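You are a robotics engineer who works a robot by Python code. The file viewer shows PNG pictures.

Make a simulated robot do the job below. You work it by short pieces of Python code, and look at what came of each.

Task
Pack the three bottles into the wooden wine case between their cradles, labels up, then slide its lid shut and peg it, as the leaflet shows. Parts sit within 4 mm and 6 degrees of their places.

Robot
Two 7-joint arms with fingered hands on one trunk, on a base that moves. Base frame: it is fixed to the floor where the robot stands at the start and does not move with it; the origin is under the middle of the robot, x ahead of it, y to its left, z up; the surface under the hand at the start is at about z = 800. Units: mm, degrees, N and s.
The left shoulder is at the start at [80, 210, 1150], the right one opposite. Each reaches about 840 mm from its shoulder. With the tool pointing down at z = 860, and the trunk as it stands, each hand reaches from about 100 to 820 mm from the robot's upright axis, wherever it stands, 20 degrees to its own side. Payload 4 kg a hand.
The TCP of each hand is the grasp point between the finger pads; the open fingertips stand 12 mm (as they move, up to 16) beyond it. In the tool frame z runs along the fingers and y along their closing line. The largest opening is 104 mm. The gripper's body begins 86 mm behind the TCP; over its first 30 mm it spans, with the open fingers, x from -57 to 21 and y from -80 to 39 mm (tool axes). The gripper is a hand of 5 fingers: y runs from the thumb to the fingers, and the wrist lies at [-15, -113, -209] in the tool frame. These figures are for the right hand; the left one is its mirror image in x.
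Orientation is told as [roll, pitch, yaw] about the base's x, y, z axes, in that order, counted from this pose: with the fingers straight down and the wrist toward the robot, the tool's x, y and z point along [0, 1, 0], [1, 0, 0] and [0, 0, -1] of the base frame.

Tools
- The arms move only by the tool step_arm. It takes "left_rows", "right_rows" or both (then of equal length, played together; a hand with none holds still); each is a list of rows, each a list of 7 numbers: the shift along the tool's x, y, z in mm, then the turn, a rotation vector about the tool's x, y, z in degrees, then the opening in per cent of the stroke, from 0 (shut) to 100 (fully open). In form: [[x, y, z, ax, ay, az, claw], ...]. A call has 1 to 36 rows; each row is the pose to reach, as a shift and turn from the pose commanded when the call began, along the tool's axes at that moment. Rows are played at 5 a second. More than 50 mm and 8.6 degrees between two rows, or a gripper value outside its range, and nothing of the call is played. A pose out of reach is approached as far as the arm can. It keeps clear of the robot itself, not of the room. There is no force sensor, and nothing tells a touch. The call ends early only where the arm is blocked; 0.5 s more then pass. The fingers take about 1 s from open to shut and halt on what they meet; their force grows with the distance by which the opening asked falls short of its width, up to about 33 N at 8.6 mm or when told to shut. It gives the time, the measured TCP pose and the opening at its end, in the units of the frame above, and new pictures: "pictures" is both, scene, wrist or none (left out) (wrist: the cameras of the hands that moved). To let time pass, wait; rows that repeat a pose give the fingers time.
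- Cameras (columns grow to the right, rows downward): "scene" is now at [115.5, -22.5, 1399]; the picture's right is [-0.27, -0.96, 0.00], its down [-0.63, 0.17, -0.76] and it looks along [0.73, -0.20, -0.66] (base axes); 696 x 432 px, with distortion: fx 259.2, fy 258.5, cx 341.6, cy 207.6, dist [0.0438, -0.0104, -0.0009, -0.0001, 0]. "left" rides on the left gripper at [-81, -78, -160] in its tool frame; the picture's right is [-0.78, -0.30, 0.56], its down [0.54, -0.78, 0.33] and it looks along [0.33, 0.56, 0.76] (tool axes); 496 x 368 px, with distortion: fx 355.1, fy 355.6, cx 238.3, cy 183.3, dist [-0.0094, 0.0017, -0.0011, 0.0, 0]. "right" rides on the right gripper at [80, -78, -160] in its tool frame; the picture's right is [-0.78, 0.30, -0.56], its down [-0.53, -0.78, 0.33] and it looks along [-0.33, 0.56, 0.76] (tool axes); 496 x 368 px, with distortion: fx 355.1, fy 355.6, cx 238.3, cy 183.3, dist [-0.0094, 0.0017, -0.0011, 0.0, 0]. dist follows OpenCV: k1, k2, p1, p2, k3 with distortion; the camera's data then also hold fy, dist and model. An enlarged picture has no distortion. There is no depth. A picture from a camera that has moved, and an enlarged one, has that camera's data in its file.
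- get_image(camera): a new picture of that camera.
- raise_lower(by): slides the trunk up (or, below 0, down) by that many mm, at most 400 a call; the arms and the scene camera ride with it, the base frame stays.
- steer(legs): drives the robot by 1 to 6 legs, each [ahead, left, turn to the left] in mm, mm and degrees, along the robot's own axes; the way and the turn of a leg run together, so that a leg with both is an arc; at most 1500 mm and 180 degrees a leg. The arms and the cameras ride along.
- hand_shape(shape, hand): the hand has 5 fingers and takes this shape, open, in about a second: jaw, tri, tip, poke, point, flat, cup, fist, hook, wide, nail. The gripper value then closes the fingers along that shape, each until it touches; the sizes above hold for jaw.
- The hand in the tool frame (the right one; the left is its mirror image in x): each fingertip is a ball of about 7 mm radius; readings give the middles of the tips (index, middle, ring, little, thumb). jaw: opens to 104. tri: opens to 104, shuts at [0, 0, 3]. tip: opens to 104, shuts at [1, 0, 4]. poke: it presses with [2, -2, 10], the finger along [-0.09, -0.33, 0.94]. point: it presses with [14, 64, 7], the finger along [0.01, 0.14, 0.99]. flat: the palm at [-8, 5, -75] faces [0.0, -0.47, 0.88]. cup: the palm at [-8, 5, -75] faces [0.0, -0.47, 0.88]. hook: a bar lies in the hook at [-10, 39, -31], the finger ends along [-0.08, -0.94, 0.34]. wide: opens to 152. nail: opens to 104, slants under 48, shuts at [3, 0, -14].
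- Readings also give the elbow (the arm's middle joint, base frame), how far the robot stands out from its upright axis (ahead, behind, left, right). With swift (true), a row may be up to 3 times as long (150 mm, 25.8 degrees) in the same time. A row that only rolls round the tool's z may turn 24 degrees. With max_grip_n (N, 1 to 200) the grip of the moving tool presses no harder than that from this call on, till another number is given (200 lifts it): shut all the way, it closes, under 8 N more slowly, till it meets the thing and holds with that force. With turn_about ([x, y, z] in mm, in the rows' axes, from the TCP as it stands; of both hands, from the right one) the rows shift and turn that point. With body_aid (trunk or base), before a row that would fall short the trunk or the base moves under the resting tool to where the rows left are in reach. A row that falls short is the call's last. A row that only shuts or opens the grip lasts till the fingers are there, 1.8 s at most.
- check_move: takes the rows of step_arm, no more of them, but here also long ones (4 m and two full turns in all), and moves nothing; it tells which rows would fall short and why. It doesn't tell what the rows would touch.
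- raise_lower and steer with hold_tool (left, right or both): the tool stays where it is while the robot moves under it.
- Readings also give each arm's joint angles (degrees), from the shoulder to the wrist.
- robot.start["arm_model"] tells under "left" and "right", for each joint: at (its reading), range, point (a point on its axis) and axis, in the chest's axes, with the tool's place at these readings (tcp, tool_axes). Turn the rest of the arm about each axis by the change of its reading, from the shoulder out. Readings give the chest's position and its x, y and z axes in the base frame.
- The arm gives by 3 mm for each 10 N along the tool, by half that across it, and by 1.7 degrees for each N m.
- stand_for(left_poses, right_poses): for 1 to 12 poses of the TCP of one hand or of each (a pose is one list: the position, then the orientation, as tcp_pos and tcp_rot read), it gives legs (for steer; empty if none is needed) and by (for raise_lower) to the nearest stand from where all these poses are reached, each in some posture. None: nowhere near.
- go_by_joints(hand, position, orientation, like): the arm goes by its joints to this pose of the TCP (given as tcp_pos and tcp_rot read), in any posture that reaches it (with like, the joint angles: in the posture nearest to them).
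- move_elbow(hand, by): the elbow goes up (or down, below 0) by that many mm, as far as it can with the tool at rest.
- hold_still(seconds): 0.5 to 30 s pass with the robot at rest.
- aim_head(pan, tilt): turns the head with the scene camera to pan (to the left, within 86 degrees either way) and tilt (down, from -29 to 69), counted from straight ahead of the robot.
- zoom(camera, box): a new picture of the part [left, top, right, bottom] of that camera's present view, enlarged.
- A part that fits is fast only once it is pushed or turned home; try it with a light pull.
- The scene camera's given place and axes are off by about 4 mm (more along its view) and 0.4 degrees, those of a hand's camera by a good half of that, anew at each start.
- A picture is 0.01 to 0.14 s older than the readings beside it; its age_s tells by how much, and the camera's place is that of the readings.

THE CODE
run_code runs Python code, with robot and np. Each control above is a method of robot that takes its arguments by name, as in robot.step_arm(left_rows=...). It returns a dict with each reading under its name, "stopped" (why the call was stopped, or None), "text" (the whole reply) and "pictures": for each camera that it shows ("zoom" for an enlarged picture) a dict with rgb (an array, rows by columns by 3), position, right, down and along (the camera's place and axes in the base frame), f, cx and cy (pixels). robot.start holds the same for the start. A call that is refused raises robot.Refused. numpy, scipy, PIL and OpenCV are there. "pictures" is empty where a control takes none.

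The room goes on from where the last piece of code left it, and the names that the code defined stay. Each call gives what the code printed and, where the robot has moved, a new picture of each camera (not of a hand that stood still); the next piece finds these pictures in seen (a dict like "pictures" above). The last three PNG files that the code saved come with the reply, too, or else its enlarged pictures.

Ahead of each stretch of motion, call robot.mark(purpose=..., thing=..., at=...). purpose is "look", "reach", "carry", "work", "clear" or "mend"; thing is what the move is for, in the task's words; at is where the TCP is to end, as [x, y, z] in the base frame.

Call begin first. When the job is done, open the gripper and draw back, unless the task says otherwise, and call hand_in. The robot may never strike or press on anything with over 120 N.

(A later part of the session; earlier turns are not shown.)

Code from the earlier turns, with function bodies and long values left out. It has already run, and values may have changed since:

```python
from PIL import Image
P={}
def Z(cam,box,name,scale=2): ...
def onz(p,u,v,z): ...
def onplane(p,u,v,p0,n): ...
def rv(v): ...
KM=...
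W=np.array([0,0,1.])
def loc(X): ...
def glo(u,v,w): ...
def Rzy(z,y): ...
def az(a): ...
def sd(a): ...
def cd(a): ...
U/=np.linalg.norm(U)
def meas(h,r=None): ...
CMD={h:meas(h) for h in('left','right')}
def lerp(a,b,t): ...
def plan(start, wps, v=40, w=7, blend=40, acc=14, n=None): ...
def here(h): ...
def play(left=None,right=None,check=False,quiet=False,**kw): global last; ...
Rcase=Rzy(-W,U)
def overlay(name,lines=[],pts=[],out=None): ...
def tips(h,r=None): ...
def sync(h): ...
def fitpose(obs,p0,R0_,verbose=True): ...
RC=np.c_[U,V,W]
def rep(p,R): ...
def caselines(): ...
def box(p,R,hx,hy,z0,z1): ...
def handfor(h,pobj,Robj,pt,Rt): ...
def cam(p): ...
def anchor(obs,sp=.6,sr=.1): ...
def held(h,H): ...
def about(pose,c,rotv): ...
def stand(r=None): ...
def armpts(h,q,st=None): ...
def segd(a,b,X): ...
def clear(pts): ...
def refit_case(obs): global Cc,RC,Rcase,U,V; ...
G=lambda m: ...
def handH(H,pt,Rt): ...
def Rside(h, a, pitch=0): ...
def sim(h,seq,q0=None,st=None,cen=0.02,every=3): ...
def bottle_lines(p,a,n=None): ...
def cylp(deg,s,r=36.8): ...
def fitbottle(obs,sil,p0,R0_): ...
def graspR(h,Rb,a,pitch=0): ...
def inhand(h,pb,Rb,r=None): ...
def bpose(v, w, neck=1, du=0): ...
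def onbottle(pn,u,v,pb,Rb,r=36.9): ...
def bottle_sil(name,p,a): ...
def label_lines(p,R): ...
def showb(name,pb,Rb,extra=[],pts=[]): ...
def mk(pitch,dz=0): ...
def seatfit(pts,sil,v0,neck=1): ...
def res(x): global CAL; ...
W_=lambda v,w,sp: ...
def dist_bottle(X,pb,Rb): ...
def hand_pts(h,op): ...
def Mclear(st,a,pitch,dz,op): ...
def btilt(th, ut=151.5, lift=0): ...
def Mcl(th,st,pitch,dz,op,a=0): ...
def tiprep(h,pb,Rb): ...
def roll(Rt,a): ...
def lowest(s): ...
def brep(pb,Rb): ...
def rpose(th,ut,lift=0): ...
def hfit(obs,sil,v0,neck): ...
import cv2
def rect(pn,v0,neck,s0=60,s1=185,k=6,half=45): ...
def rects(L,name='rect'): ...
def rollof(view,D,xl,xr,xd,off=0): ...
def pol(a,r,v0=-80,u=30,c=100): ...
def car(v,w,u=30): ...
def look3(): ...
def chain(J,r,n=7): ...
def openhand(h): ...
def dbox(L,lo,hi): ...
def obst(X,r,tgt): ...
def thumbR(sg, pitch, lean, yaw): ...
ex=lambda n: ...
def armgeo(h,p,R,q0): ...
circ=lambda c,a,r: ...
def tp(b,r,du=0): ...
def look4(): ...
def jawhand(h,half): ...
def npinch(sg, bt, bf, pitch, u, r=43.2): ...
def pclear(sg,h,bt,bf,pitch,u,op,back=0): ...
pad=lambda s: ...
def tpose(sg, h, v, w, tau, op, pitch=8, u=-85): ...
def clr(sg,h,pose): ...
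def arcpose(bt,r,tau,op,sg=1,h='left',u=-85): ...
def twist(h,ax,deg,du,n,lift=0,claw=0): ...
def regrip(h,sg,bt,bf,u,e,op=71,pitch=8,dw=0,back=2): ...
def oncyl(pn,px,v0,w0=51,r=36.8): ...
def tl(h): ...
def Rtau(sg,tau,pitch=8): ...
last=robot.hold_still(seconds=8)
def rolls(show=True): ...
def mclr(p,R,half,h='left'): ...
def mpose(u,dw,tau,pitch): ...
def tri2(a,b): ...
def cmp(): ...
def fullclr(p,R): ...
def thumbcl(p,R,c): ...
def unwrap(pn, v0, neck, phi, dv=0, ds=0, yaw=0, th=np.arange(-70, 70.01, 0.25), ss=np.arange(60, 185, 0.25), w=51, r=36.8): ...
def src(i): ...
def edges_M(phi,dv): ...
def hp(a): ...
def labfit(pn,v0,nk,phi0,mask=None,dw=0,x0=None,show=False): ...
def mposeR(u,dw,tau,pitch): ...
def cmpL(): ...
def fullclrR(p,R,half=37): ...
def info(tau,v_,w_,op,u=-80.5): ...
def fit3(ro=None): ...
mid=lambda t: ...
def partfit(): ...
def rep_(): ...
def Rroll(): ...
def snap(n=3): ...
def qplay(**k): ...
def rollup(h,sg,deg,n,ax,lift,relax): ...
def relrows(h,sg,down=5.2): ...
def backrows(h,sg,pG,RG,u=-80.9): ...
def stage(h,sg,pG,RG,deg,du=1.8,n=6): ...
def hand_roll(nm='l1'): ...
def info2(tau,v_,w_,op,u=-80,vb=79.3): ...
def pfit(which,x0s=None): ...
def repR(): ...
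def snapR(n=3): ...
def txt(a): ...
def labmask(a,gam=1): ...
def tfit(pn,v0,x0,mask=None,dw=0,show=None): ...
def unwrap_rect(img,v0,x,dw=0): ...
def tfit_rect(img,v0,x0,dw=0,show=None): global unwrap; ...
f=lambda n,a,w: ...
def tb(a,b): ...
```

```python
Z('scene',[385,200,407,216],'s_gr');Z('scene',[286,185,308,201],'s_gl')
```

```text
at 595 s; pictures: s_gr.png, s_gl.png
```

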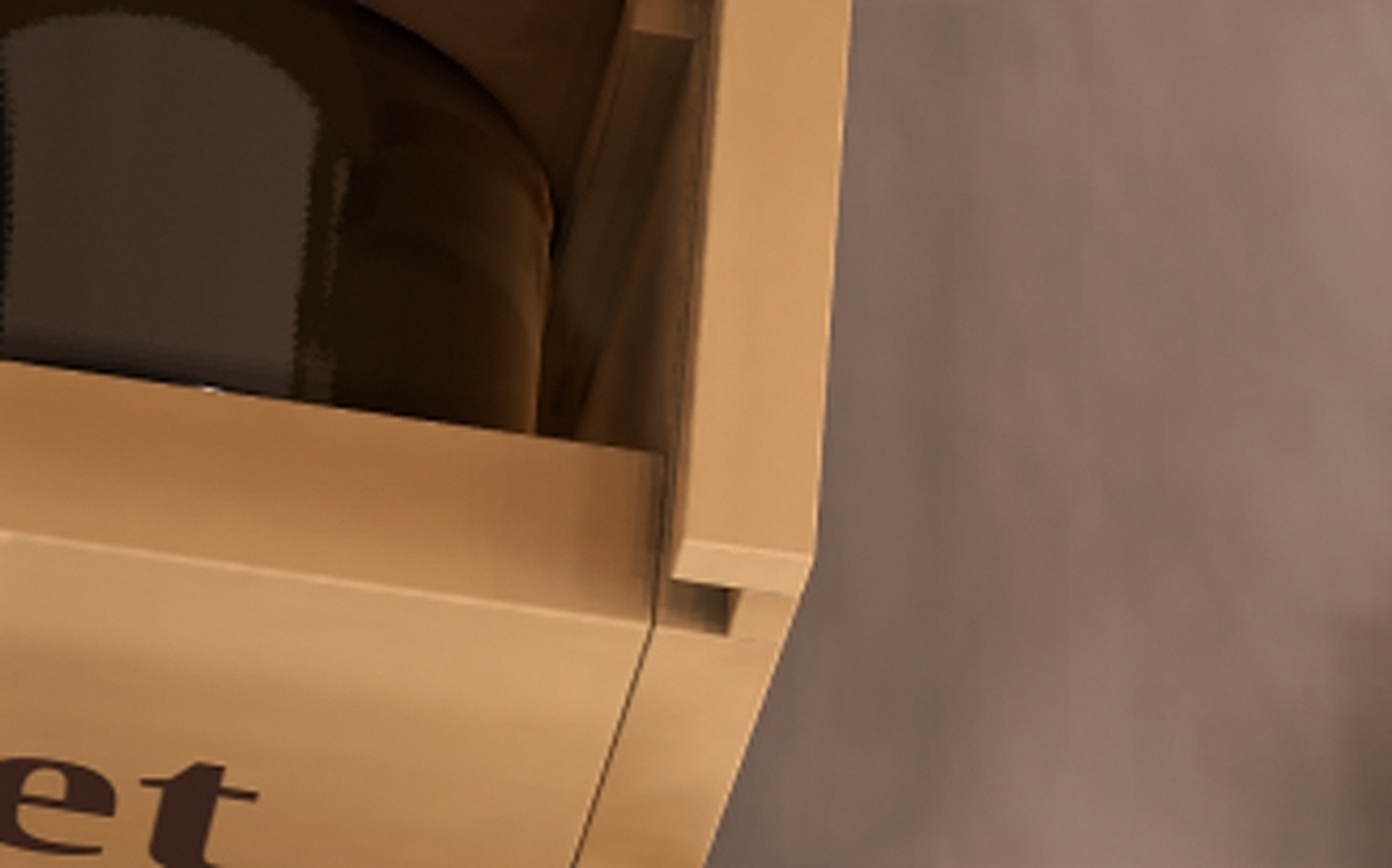

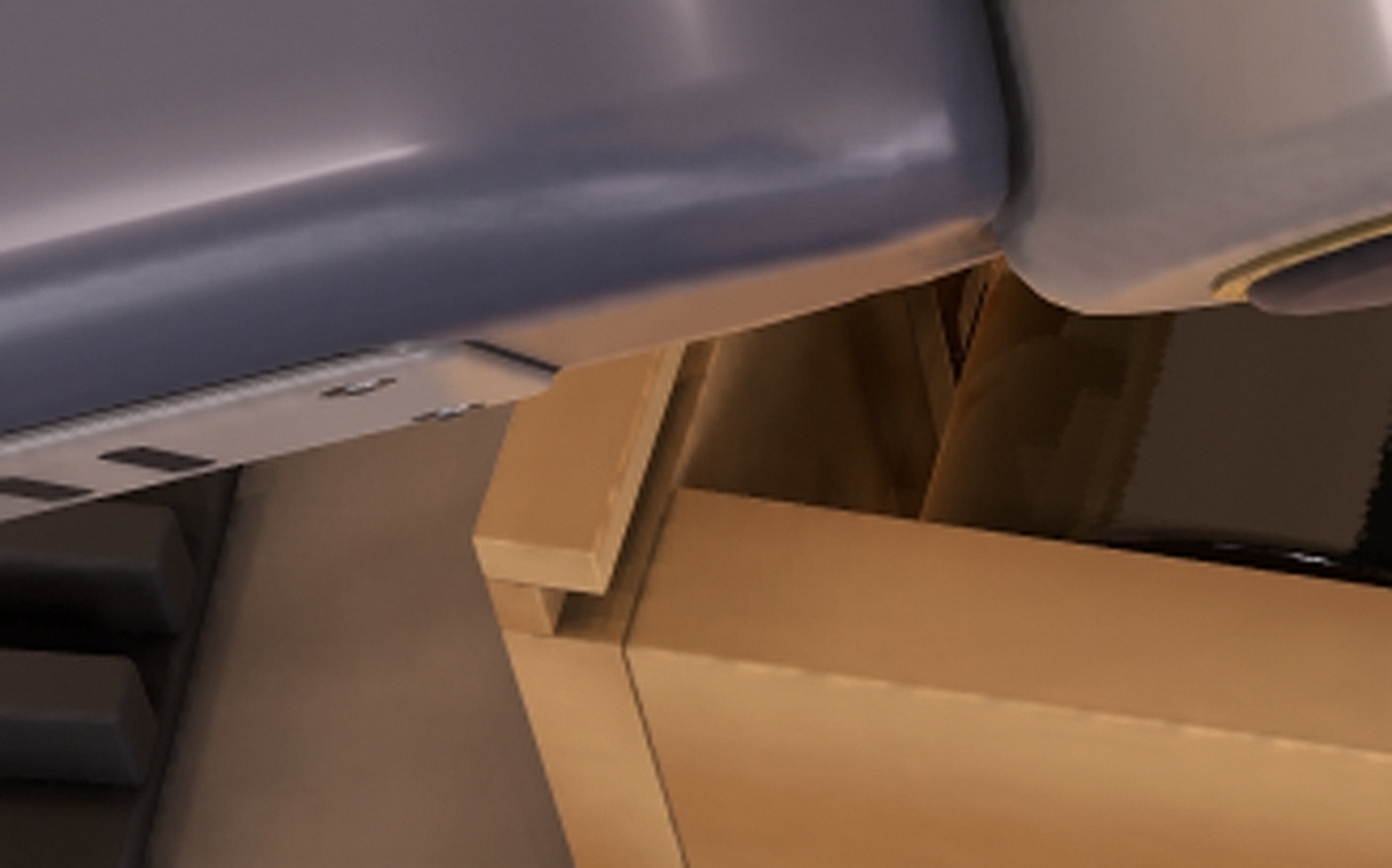

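```python
g=lambda n,a:loc(onplane(n,*a,glo(-170.4,0,0),U)).round(1)
for n,pts in (('s_gr',[(685,541),(815,556),(672,578),(741,589),(728,635),(654,627)]),('s_gl',[(473,539),(594,552),(603,593),(541,587),(553,635),(624,645)])):
    print(n,[g(n,a).tolist() for a in pts])
```

```text
s_gr [[-170.4, -124.0, 111.1], [-170.4, -133.6, 111.6], [-170.4, -124.0, 105.7], [-170.4, -129.2, 105.5], [-170.4, -129.4, 98.7], [-170.4, -123.9, 98.3]]
s_gl [[-170.4, 132.4, 110.5], [-170.4, 122.5, 111.1], [-170.4, 122.8, 105.3], [-170.4, 127.9, 104.9], [-170.4, 128.1, 98.0], [-170.4, 122.3, 98.1]]
at 595 s; pictures: none, as the robot has not moved
```

```python
print(KM['right']['rg'].T)
print(np.array(last['right_fingertips']))
def Rtilt(Uh,t): return Rzy(-W*cd(t)+Uh*sd(t),Uh*cd(t)+W*sd(t))
TL=11.0
st0=stand();print(st0)
def stl(u,v,yaw=0,z=None):
    c=glo(u,v,0)+ (np.array([st0[0],st0[1],0])-glo(-600,-60,0))*[1,1,0];return (c[0],c[1],-12.9+yaw,z or st0[3])
Rp=Rtilt(U,TL)
for (bu,bv,yaw) in [(-800,0,0),(-800,80,0),(-830,40,0),(-830,100,0),(-860,60,0)]:
    st=stl(bu,bv,yaw);print('== base',bu,bv,yaw)
    seq=[(glo(-118+bu+600,-405+bv+60,140),Rp,0)]
    seq=plan(seq[0],[(glo(-480,-17,115),Rp,0)],v=60)+plan((glo(-480,-17,115),Rp,0),[(glo(-143,0,108),Rp,0)],v=60)+plan((glo(-143,0,108),Rp,0),[(glo(-120,-223,45),Rtilt(U,0),0)],v=80)
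    sim('right',seq,st=st,every=4)
```

```text
[[-107.  -66. -147.    2. -164. -115. -172.]
 [ 107.  124.  147.  147.  164.  115.  172.]]
[[  5.5  24.2   4.1]
 [-11.   26.    3.4]
 [-27.3  25.5   1.4]
 [-41.7  27.8 -12. ]
 [  0.4 -26.7   3.2]]
(112.7, -112.5, np.float64(-12.803504160079665), 1204.4)
== base -800 0 0
0 [ 90.  70. -97. 115.  44. -50.  35.] e0 elb [-121. -504. 1105.] clr 429
4 [  75.   55. -111.  135.    9.  -79.   63.] e0 elb [ -48. -482. 1038.] clr 433
8 [  33.   14. -103.  129.  -33. -106.   58.] e0 elb [   0. -301.  915.] clr 488
12 [ 59. -23. -98. 120. -46. -77.  23.] e0 elb [ -95. -128.  928.] clr 442
16 [ 106.  -58. -103.   83.  -51.  -50.   -8.] e41 elb [  65.   -1. 1044.] clr 279
17 [ 106.  -64. -100.   76.  -55.  -45.  -10.] e120 elb [  72.   13. 1070.] clr 272
18 [106. -65. -99.  72. -57. -43. -11.] e170 elb [  73.   15. 1075.] clr 265
19 [106. -65. -99.  70. -57. -42. -11.] e192 elb [  73.   15. 1075.] clr 261
20 [106. -65. -98.  71. -56. -43. -13.] e201 elb [  73.   15. 1075.] clr 262
21 [106. -65. -97.  73. -52. -44. -18.] e225 elb [  73.   15. 1076.] clr 262
22 [106. -65. -96.  76. -47. -47. -25.] e268 elb [  73.   15. 1076.] clr 263
23 [106. -63. -95.  79. -41. -52. -34.] e331 elb [  71.   11. 1067.] clr 260
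24 [106. -61. -94.  81. -35. -57. -42.] e399 elb [  69.    7. 1058.] clr 258
25 [106. -60. -94.  83. -32. -61. -47.] e452 elb [  67.    4. 1052.] clr 256
26 [106. -59. -93.  83. -31. -64. -51.] e486 elb [  66.    2. 1047.] clr 254
27 [106. -58. -93.  84. -30. -65. -52.] e502 elb [  65.    1. 1046.] clr 254
== base -800 80 0
0 [ 90.  70. -97. 115.  44. -50.  35.] e0 elb [-104. -425. 1106.] clr 395
4 [  82.   58. -116.  138.    8.  -75.   64.] e0 elb [ -61. -411. 1055.] clr 442
8 [  53.   40. -126.  139.  -17. -105.   76.] e0 elb [  43. -344.  981.] clr 474
12 [ 47.  35. -95. 123.  -4. -90.  57.] e0 elb [  48. -314.  960.] clr 400
16 [ 22.  51. -66.  83.  12. -70.  49.] e0 elb [ 156. -298. 1010.] clr 248
20 [ 22.  53. -63.  74.  17. -65.  43.] e0 elb [ 161. -302. 1019.] clr 222
24 [ 35.  55. -60.  60.  36. -56.  16.] e0 elb [ 126. -345. 1027.] clr 181
26 [ 36.  57. -59.  54.  40. -55.  10.] e0 elb [ 126. -349. 1032.] clr 188
== base -830 40 0
0 [ 90.  70. -97. 115.  44. -50.  35.] e0 elb [-141. -458. 1105.] clr 432
4 [  78.   57. -108.  133.   14.  -74.   59.] e0 elb [ -83. -440. 1046.] clr 444
8 [  44.   31. -109.  132.  -17. -103.   66.] e0 elb [  11. -328.  950.] clr 487
12 [ 29.  15. -76. 122. -21. -92.  43.] e0 elb [ -20. -248.  913.] clr 442
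16 [ 10.  45. -53.  80.   3. -73.  45.] e0 elb [ 123. -280.  986.] clr 271
20 [  5.  54. -49.  62.   8. -64.  42.] e0 elb [ 158. -273. 1017.] clr 227
24 [ 20.  54. -46.  55.  23. -58.  20.] e0 elb [ 128. -324. 1016.] clr 180
27 [ 23.  56. -45.  45.  31. -55.   8.] e0 elb [ 127. -340. 1028.] clr 188
== base -830 100 0
0 [ 90.  70. -97. 115.  44. -50.  35.] e0 elb [-128. -399. 1106.] clr 412
4 [  82.   59. -112.  135.   13.  -72.   60.] e0 elb [ -89. -385. 1055.] clr 453
8 [  59.   46. -121.  138.   -8.  -96.   75.] e0 elb [   6. -344. 1003.] clr 496
12 [ 49.  45. -94. 120.   5. -85.  61.] e0 elb [  37. -324.  993.] clr 400
16 [ 24.  58. -71.  76.  19. -64.  50.] e0 elb [ 142. -292. 1039.] clr 248
20 [ 23.  59. -67.  66.  23. -59.  42.] e0 elb [ 149. -289. 1045.] clr 222
24 [ 32.  61. -63.  48.  44. -51.  12.] e0 elb [ 124. -323. 1053.] clr 181
26 [ 32.  63. -60.  41.  48. -50.   4.] e0 elb [ 127. -324. 1058.] clr 188
== base -860 60 0
0 [ 89.  70. -97. 115.  44. -50.  35.] e0 elb [-165. -432. 1105.] clr 448
4 [  73.   55. -107.  132.   11.  -77.   60.] e0 elb [ -86. -408. 1035.] clr 464
8 [  46.   35. -105.  130.  -10.  -99.   65.] e0 elb [ -11. -320.  961.] clr 499
12 [ 31.  34. -75. 111.  -3. -87.  51.] e0 elb [  19. -287.  953.] clr 400
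16 [ 11.  56. -58.  65.  13. -63.  46.] e0 elb [ 132. -272. 1030.] clr 248
20 [ 10.  60. -55.  54.  18. -57.  39.] e0 elb [ 142. -272. 1043.] clr 222
24 [ 20.  62. -51.  37.  37. -50.  10.] e0 elb [ 124. -314. 1054.] clr 181
26 [ 20.  64. -49.  30.  41. -49.   3.] e0 elb [ 128. -316. 1063.] clr 188
at 595 s; pictures: none, as the robot has not moved
```

```python
aL_=-8.05;Ul=np.array([cd(aL_),sd(aL_),0]);Vl=np.cross(W,Ul);RL=np.c_[Ul,Vl,W]
E0=np.array([467.8,-544.9,822.5])   # middle of lid's near top edge
gL=E0+26.3*Ul+1.5*Vl+5.1*W;RgL=Rtilt(Ul,TL)
sync('right')
sr=plan(here('right'),[(gL+38*W,RgL,69),(gL+13*W,RgL,69,10)],v=20,w=4,blend=15,acc=8)
p,R=CMD['left'];RLpark=rv(-35*W)@Rcase
sl=[(p,R,16)]+plan((p,R,16),[(p+34*W,R,18,18),(glo(-70,15,175),lerp((p,R,0),(p,RLpark,0),.45)[1],25),(glo(-10,60,205),RLpark,30)],v=34,w=6,blend=30,acc=12)
print(len(sl),len(sr))
play(left=sl,right=sr,check=True)
sim('left',sl)
```

```text
10 7
10 rows; every row is in reach
left fingertips at the last pose, as now bent (base frame): [[713.0, -131.0, 999.0], [724.0, -118.0, 999.0], [735.0, -106.0, 1003.0], [746.0, -96.0, 1016.0], [705.0, -113.0, 1000.0]]
right fingertips at the last pose, as now bent (base frame): [[516.0, -543.0, 843.0], [515.0, -560.0, 843.0], [512.0, -576.0, 846.0], [510.0, -591.0, 859.0], [464.0, -542.0, 834.0]]
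0 [ 36.  60. -91. 104.  28. -75.  62.] e0 elb [ 465.  195. 1054.] clr 191
3 [ 35.  65. -86. 105.  36. -78.  57.] e0 elb [ 478.  198. 1077.] clr 223
6 [ 39.  75. -78.  94.  60. -69.  27.] e0 elb [ 485.  220. 1123.] clr 268
9 [ 38.  77. -73.  83.  71. -68.   6.] e0 elb [ 489.  218. 1132.] clr 285
at 595 s; pictures: scene
```

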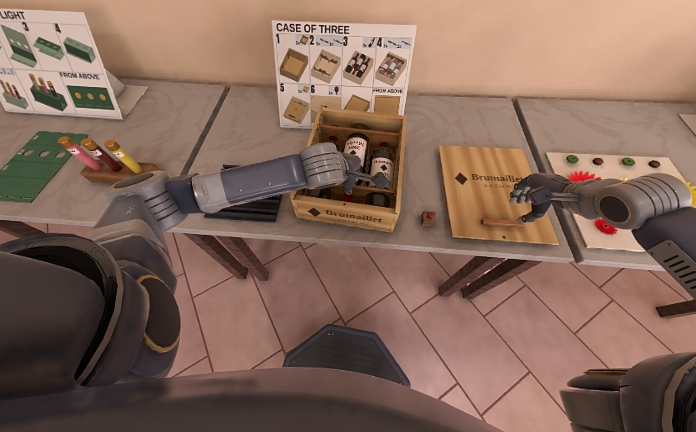

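```python
robot.mark(purpose='clear',thing='upper cradle at the near end',at=list(map(float,glo(-10,60,205))))
qplay(left=sl[:1])
robot.mark(purpose='reach',thing='lid',at=list(map(float,gL)))
qplay(left=sl[1:],right=sr)
print(last['time'],(meas('right')[0]-CMD['right'][0])@RL,np.array(last['right_fingertips']))
print([((t-E0)@RL).round(1).tolist() for t in tips('right')])
def lidlines(E,R):
    L=box(E+R@[162.3,0,0],R,162.3,127.8,0,-6)+box(E+R@[46,0,0],R,7,50,0,13.5)
    L.append([E+R@[7.8+4*cd(a),4*sd(a),0] for a in range(0,361,30)])
    return L
Z('right',[0,100,400,368],'r_cl');overlay('r_cl',lidlines(E0,RL),tips('right'))
Z('scene',[465,190,555,255],'s_cl');overlay('s_cl',lidlines(E0,RL),tips('right'))
Z('scene',[290,140,410,215],'s7');overlay('s7',box(glo(-103.7,0,97.2),RC,4,122.2,0,-45))
```

```text
598.4 [-4.38  1.3   3.4 ] [[  5.7  43.5   4. ]
 [-11.5  43.2   4. ]
 [-28.7  43.    0.8]
 [-41.7  42.8 -13.1]
 [  0.1 -44.4   3.7]]
[[65.4, 8.5, 25.7], [65.1, -8.7, 25.7], [64.3, -25.9, 28.8], [61.5, -38.9, 42.4], [-21.0, 2.9, 9.5]]
at 598 s; pictures: scene, right, left, r_cl.png, s_cl.png, s7.png
```

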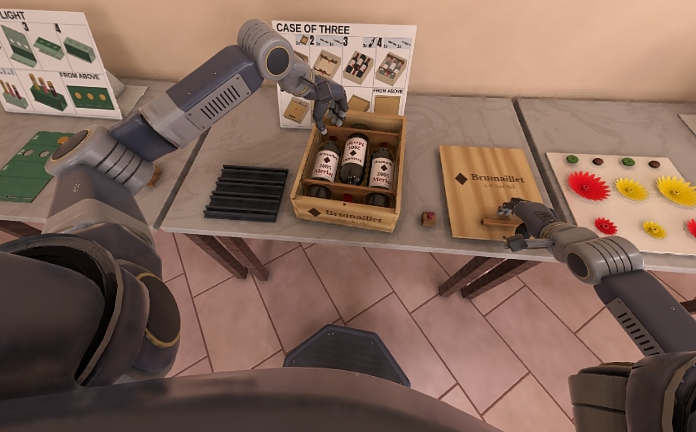

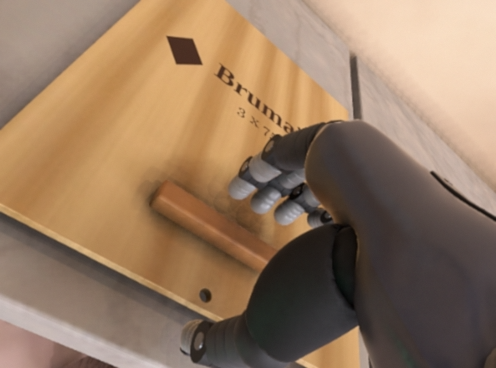

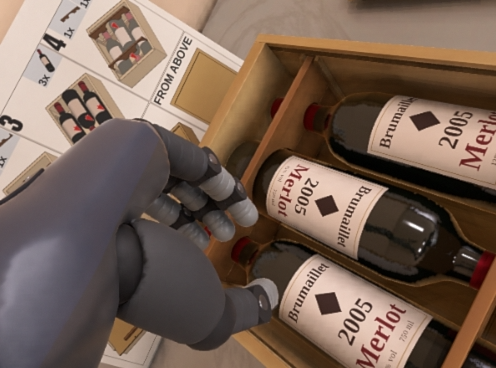

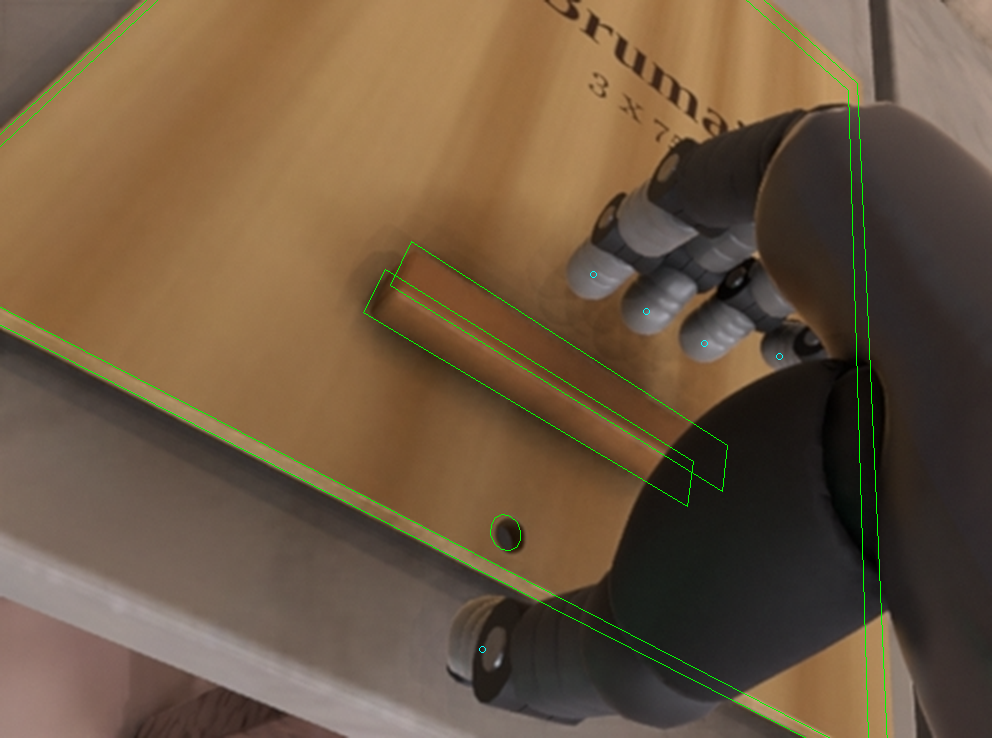

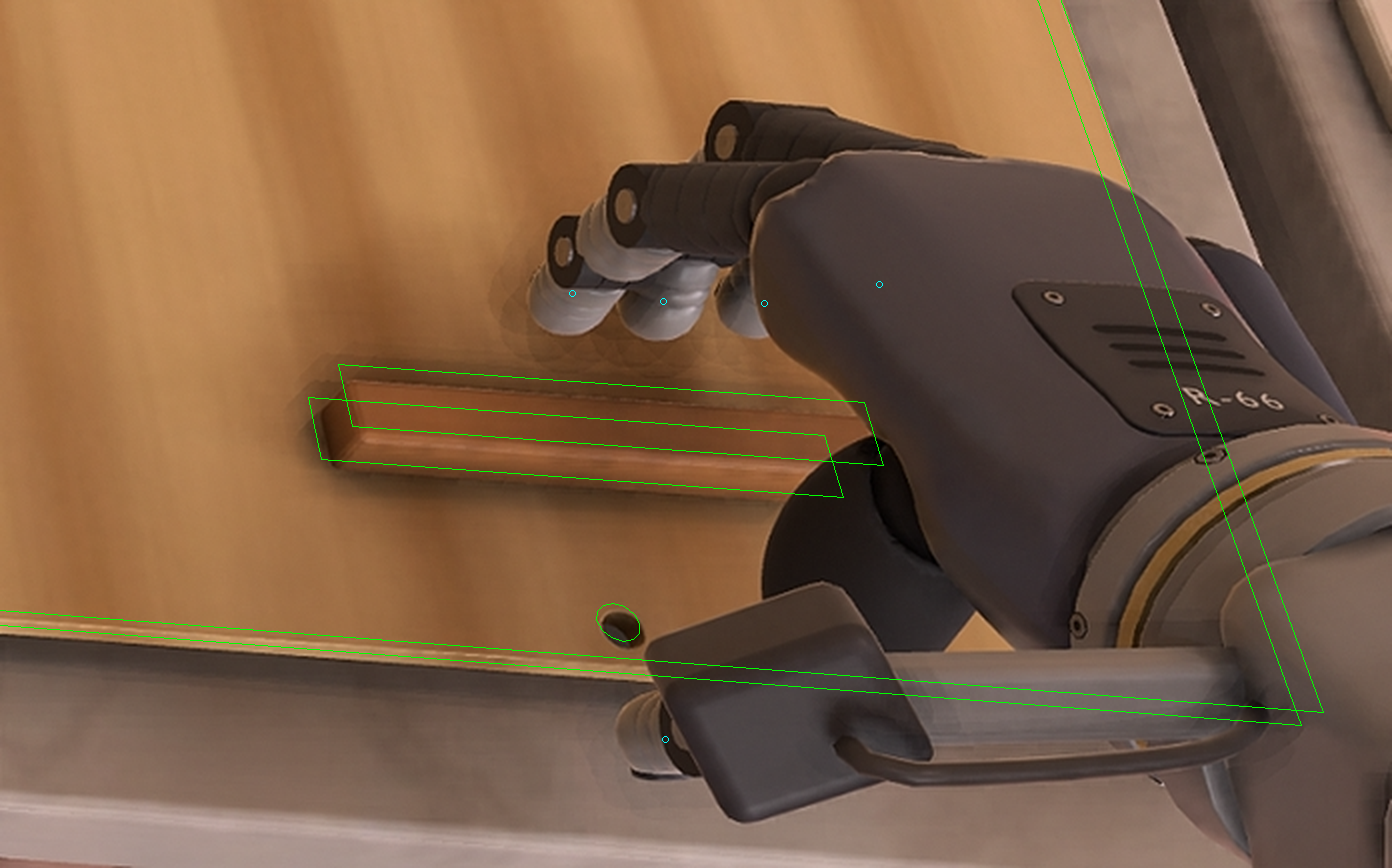

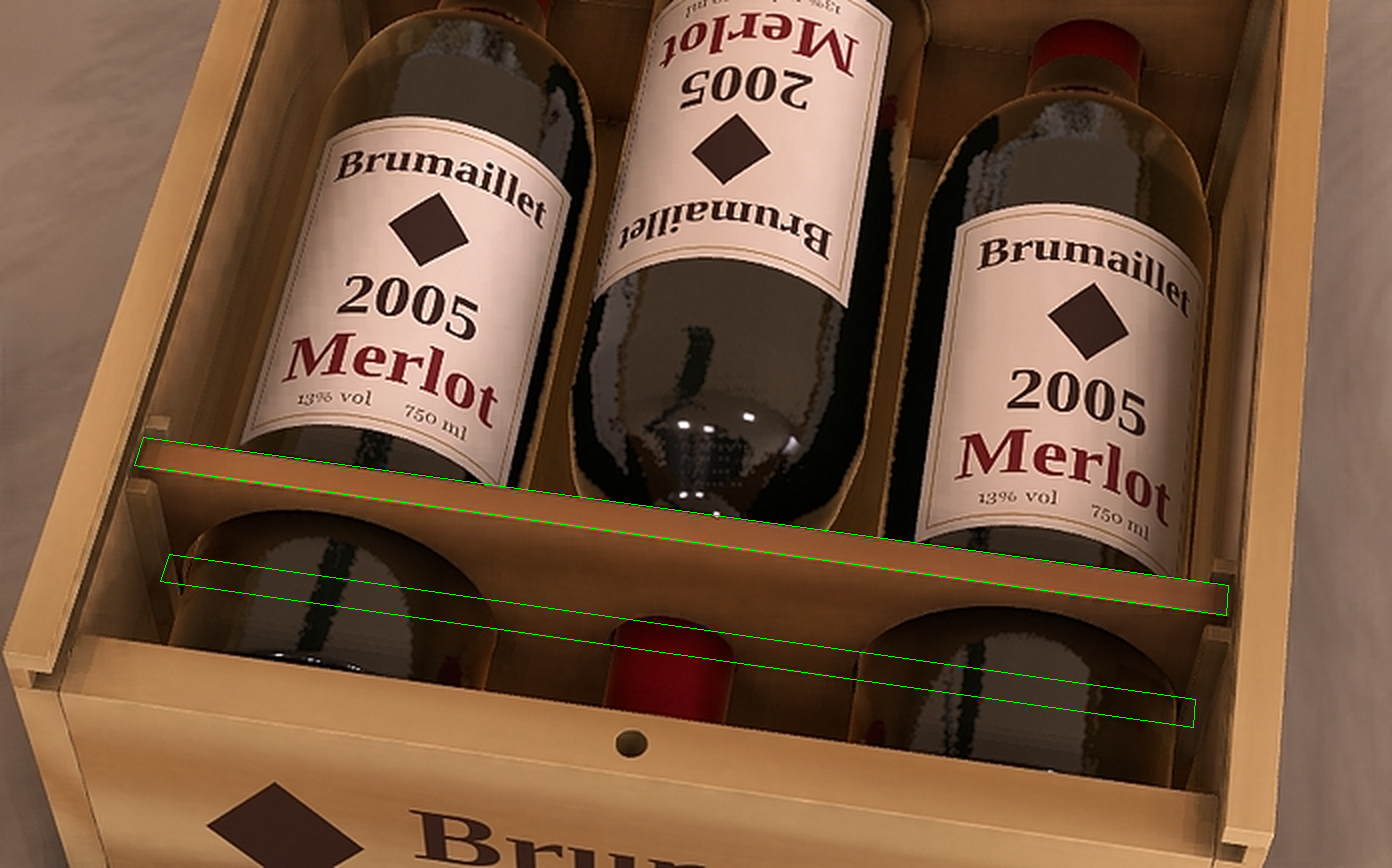

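```python
ro=rolls();fit3(ro)
Z('left',[200,20,496,368],'l_top')
```

```text
t 598.4 L,M,R (roll,y,area) [(-11.5, 328.4, 9253), (7.8, 329.4, 8987), (-10.9, 340.8, 9079)]
   fit [([-8.87, -0.92, -0.33, 0.83], 0.066), ([9.39, -0.07, -0.37, 0.79], 0.061), ([-8.88, -0.51, -2.34, 0.78], 0.07)]
at 598 s; pictures: rect1.png, l_top.png
```

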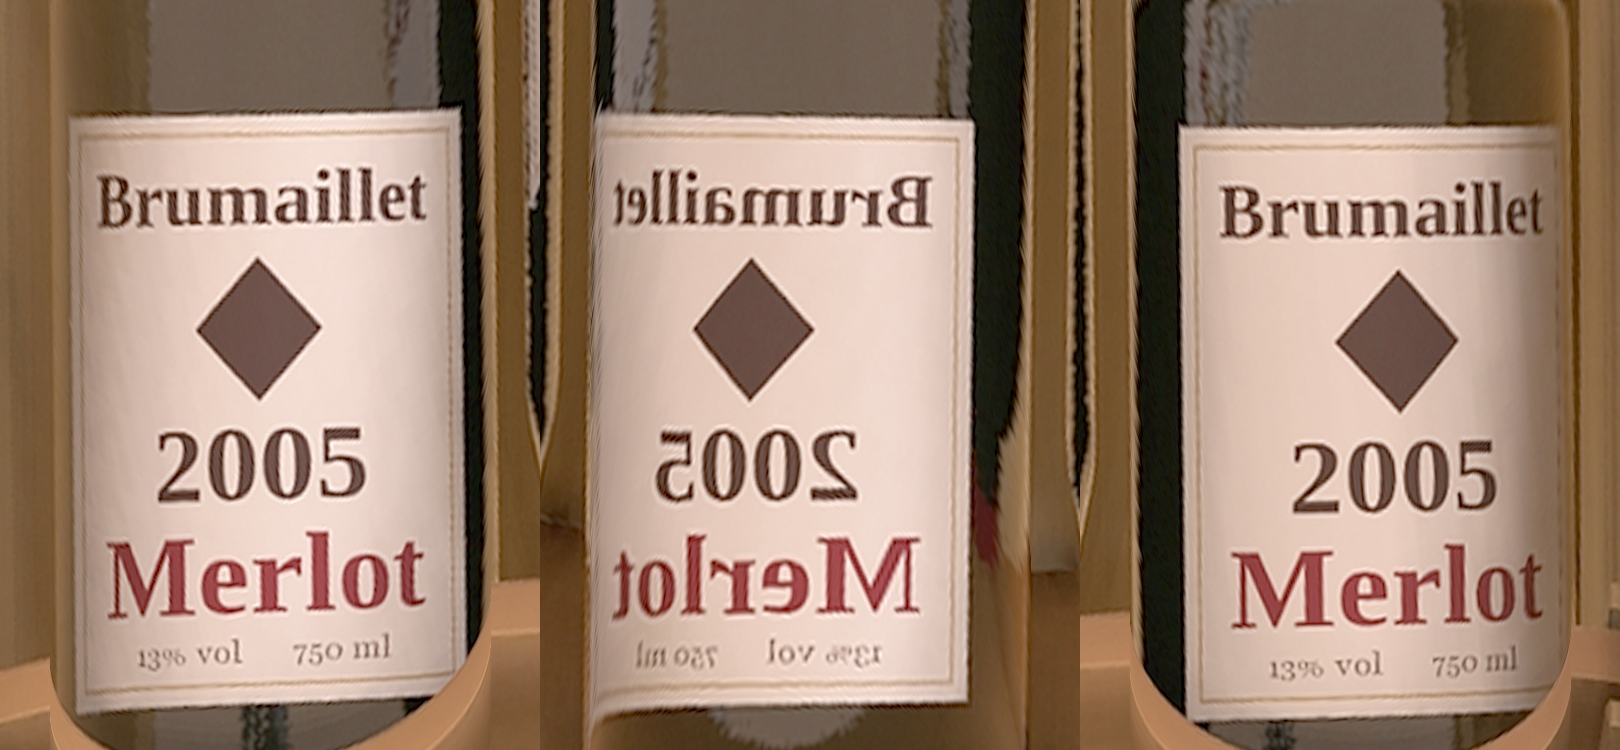

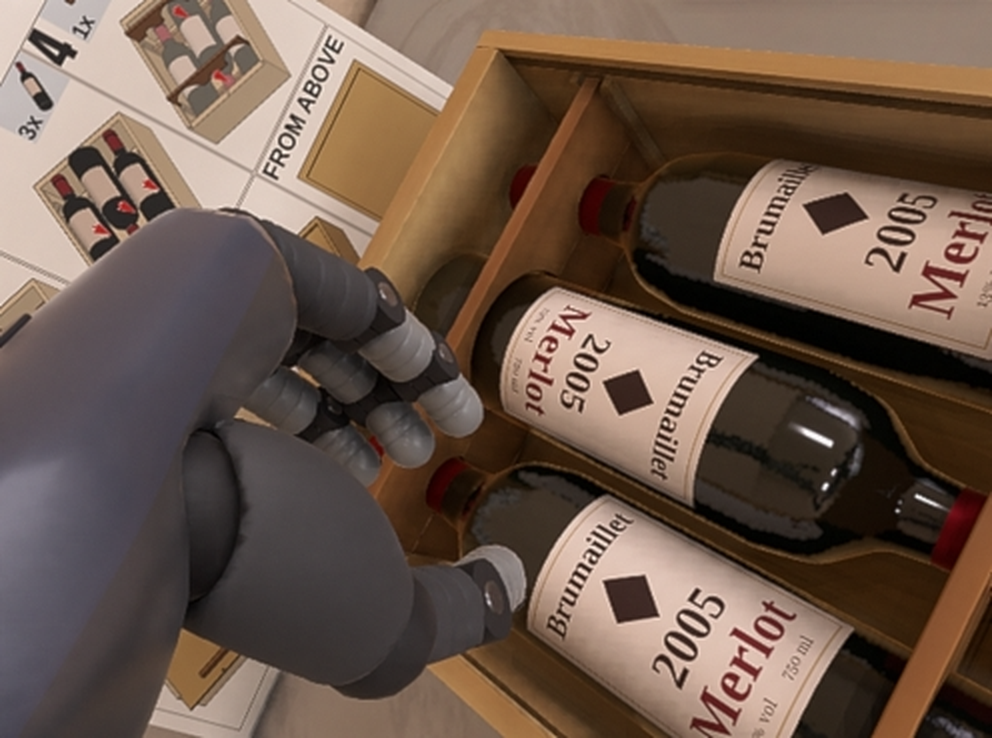

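```python
p,R=CMD['right'];d=3.2*Ul-1.0*Vl-16.4*W
qplay(right=[(p+d*[.6,.6,.3],R,69),(p+d*[1,1,.75],R,67),(p+d,R,65)])
print(last['time'],[((t-E0)@RL).round(1).tolist() for t in tips('right')])
Z('right',[130,150,330,368],'r_cl');overlay('r_cl',lidlines(E0,RL),tips('right'))
Z('scene',[475,200,535,255],'s_cl');overlay('s_cl',lidlines(E0,RL),tips('right'))
```

```text
599.3 [[65.5, 8.2, 7.0], [65.7, -8.3, 7.0], [65.6, -25.8, 9.8], [62.9, -40.8, 22.5], [-15.1, 2.5, -8.1]]
at 599 s; pictures: scene, right, r_cl.png, s_cl.png
```

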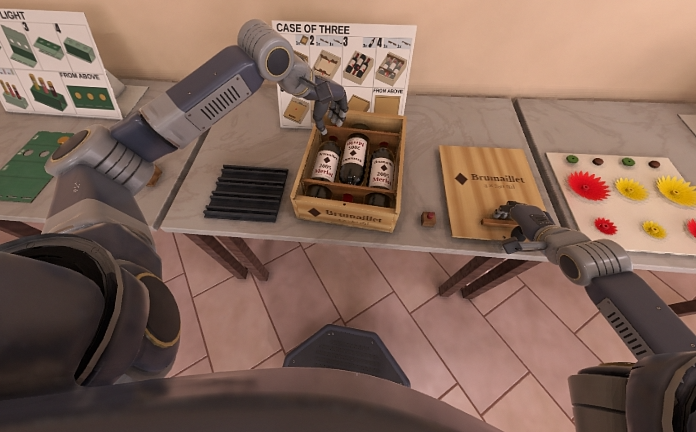

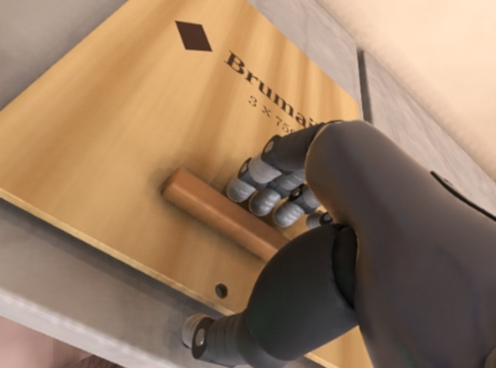

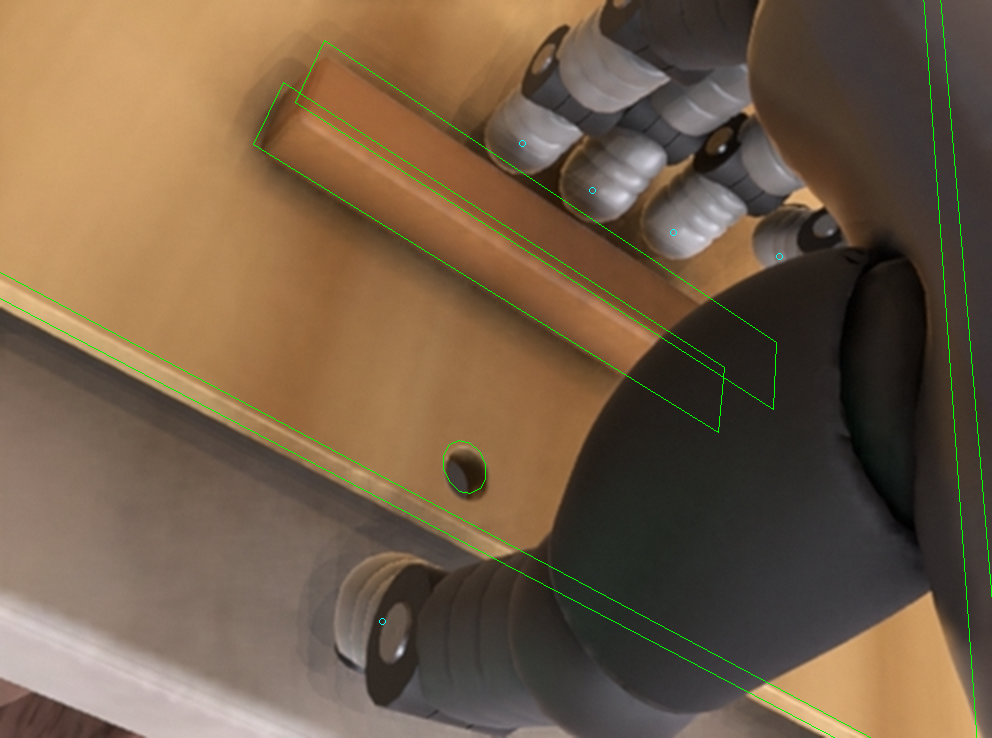

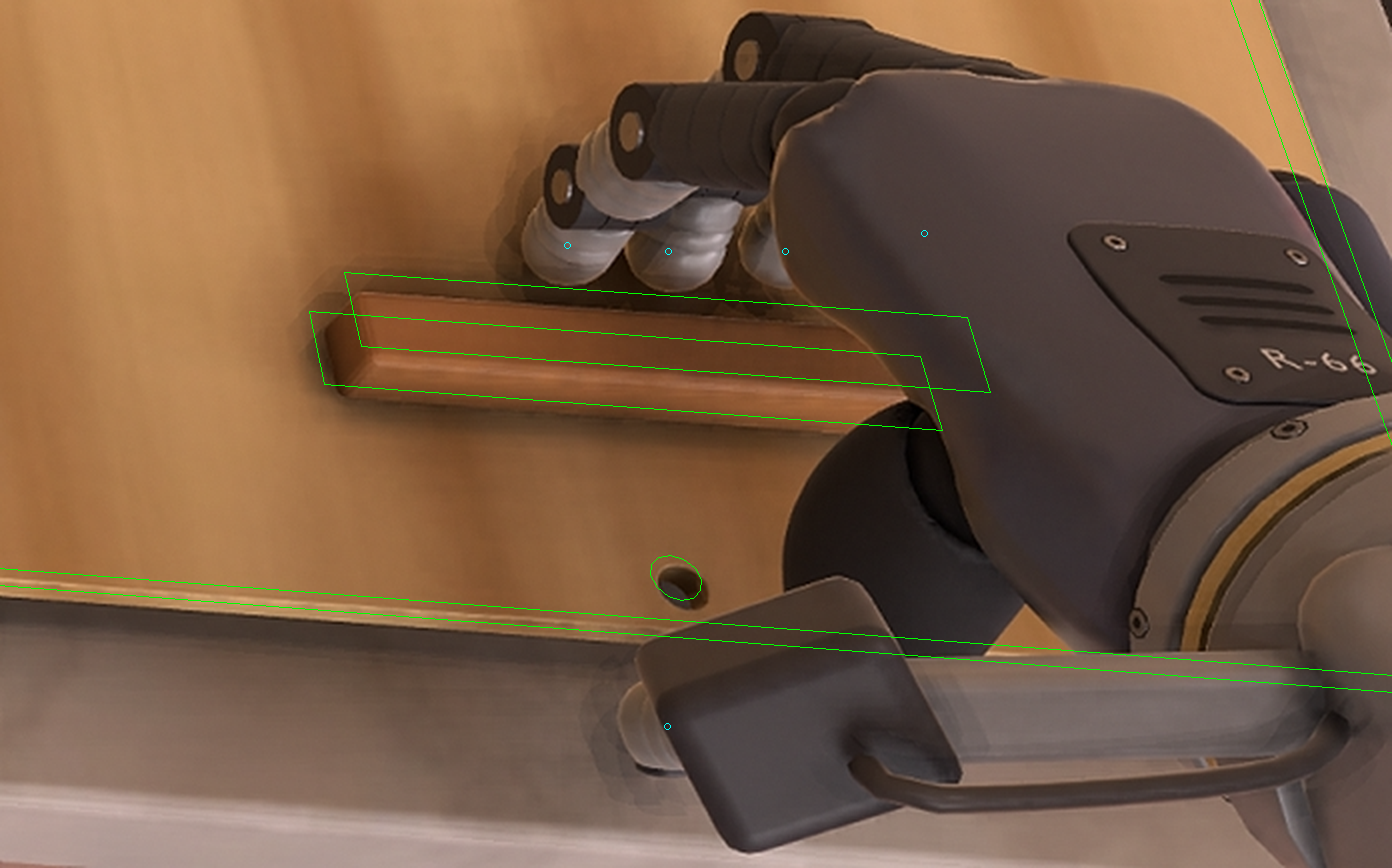

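```python
p,R=CMD['right'];p1=p+1.2*W
qplay(right=[(p1,R,50),(p1,R,30),(p1,R,0),(p1,R,0)],max_grip_n=26)
print(last['time'],last['right_width'],[((t-E0)@RL).round(1).tolist() for t in tips('right')],np.array(last['right_fingertips']))
Z('right',[130,150,330,368],'r_cl');overlay('r_cl',lidlines(E0,RL),tips('right'))
Z('scene',[425,135,575,255],'s_cl');overlay('s_cl',lidlines(E0,RL),tips('right'))
```

```text
600.7 43.6 [[55.0, 9.7, 7.1], [54.2, -7.8, 7.9], [55.5, -23.9, 9.5], [49.9, -38.9, 21.3], [-6.5, 3.6, -4.2]] [[  6.1  30.1   4. ]
 [-11.4  29.5   3. ]
 [-27.5  31.    1.7]
 [-42.5  27.7 -11. ]
 [  0.2 -32.4   3.4]]
at 601 s; pictures: scene, right, r_cl.png, s_cl.png
```

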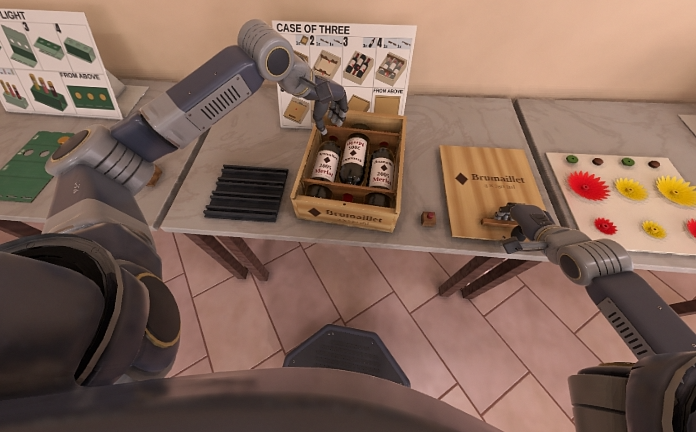

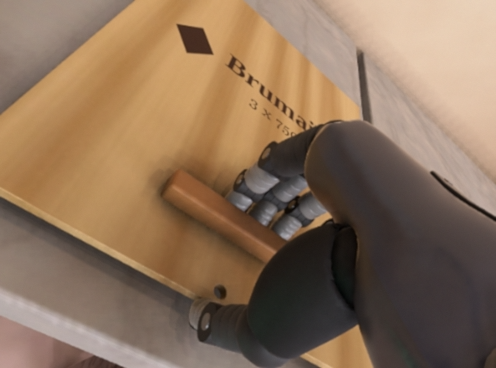

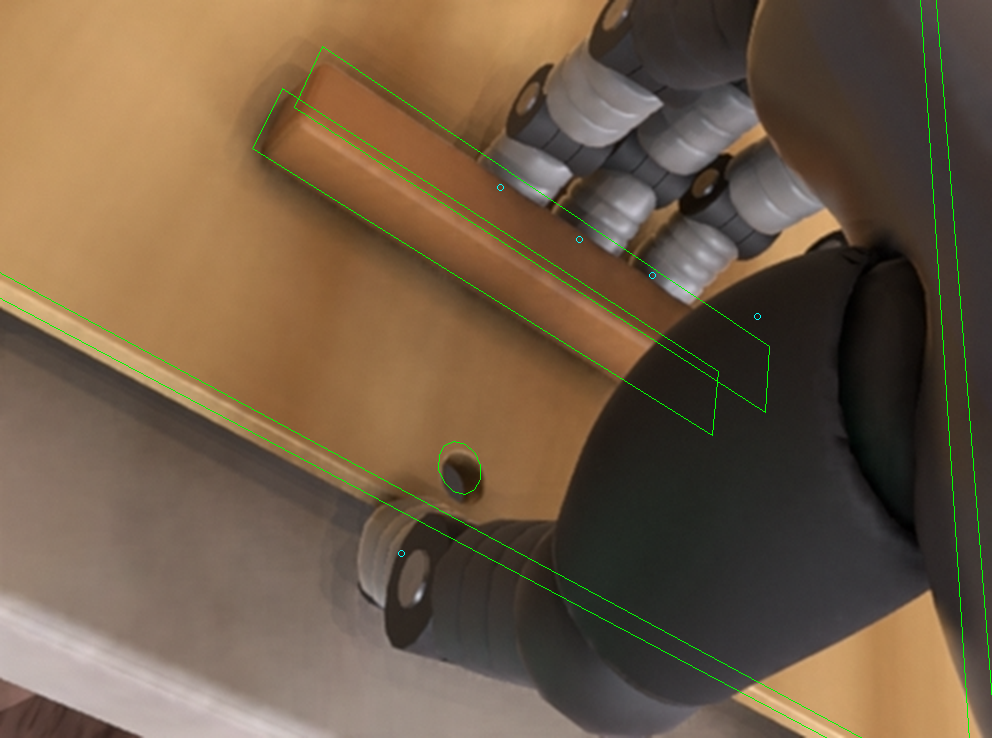

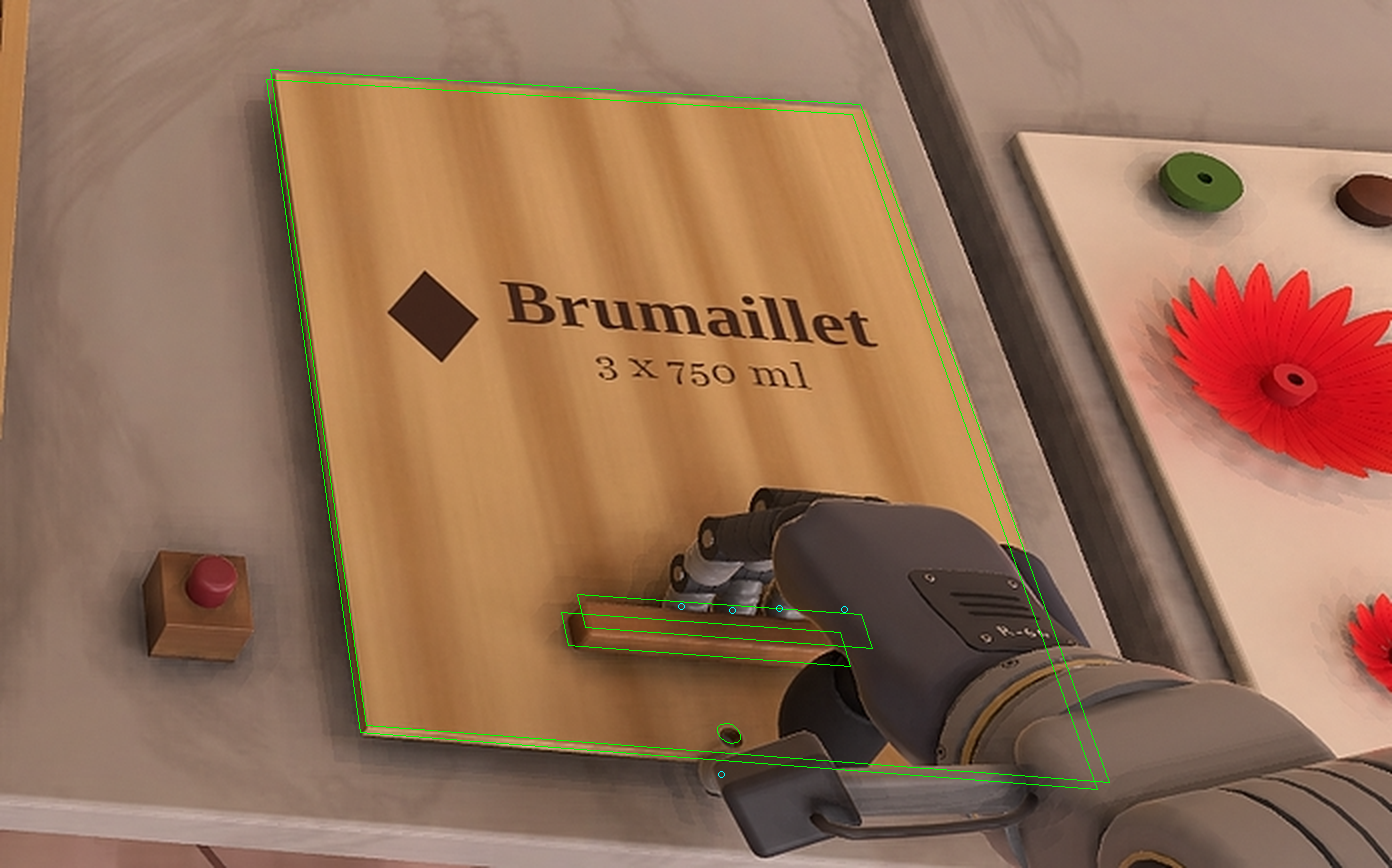

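```python
E1=E0+np.array([0,0,-1.0])-0.8*Ul-0.5*Vl
def diamond(name):
    p=P[name];g=p['rgb'].astype(float).mean(2);th=(np.percentile(g,60)+np.percentile(g,1))/2
    m=(g<th).astype('uint8');n,lab,st,cen=cv2.connectedComponentsWithStats(m)
    ok=[i for i in range(1,n) if st[i,0]>0 and st[i,1]>0 and st[i,0]+st[i,2]<g.shape[1] and st[i,1]+st[i,3]<g.shape[0]]
    k=max(ok,key=lambda i:st[i,4]);return cen[k]*p['s']+(p['s']-1)/2,st[k,4]
def lidfeat():
    Z('right',[150,0,250,75],'r_d');Z('right',[310,70,390,130],'r_fr');Z('right',[0,120,240,310],'r_n')
    return diamond('r_d')
d0=lidfeat();print(d0)
for k in('r_d','r_fr','r_n'): P[k+'0']=P[k];Image.open(k+'.png').save(k+'0.png')
pm,Rm=meas('right');HL=(Rm.T@(E1-pm),Rm.T@RL);print(HL[0])
Dm=(onz('r_d0',*d0[0],E1[2])-E1)@RL;print(Dm)
p,R=CMD['right']
robot.mark(purpose='carry',thing='lid',at=list(map(float,glo(-470,-15,108))))
qplay(right=[(p+W*h,R,0) for h in (3,9,17,25,30)])
print(last['time'],last['right_width'],np.array(last['right_fingertips']))
d1=lidfeat();print(d1)
a=np.hstack([np.array(Image.open(k+'.png')) for k in('r_d0','r_d')]);b=np.hstack([np.array(Image.open(k+'.png')) for k in('r_fr0','r_fr')]);Image.fromarray(np.vstack([a,b])).resize((992,736)).save('a.png')
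Z('scene',[425,125,585,255],'s_cl');overlay('s_cl',lidlines(*held('right',HL)),tips('right'))
```

```text
(array([444.38, 392.68]), np.int32(17589))
[ -3.92 -26.2    1.37]
[194.57  77.82   0.  ]
601.9 42.7 [[  6.1  30.1   4. ]
 [-10.7  30.    3.2]
 [-27.1  31.2   0.8]
 [-42.3  25.7 -11.3]
 [  0.2 -32.4   3.4]]
(array([438.39, 412.95]), np.int32(17158))
at 602 s; pictures: scene, right, r_n.png, a.png, s_cl.png
```

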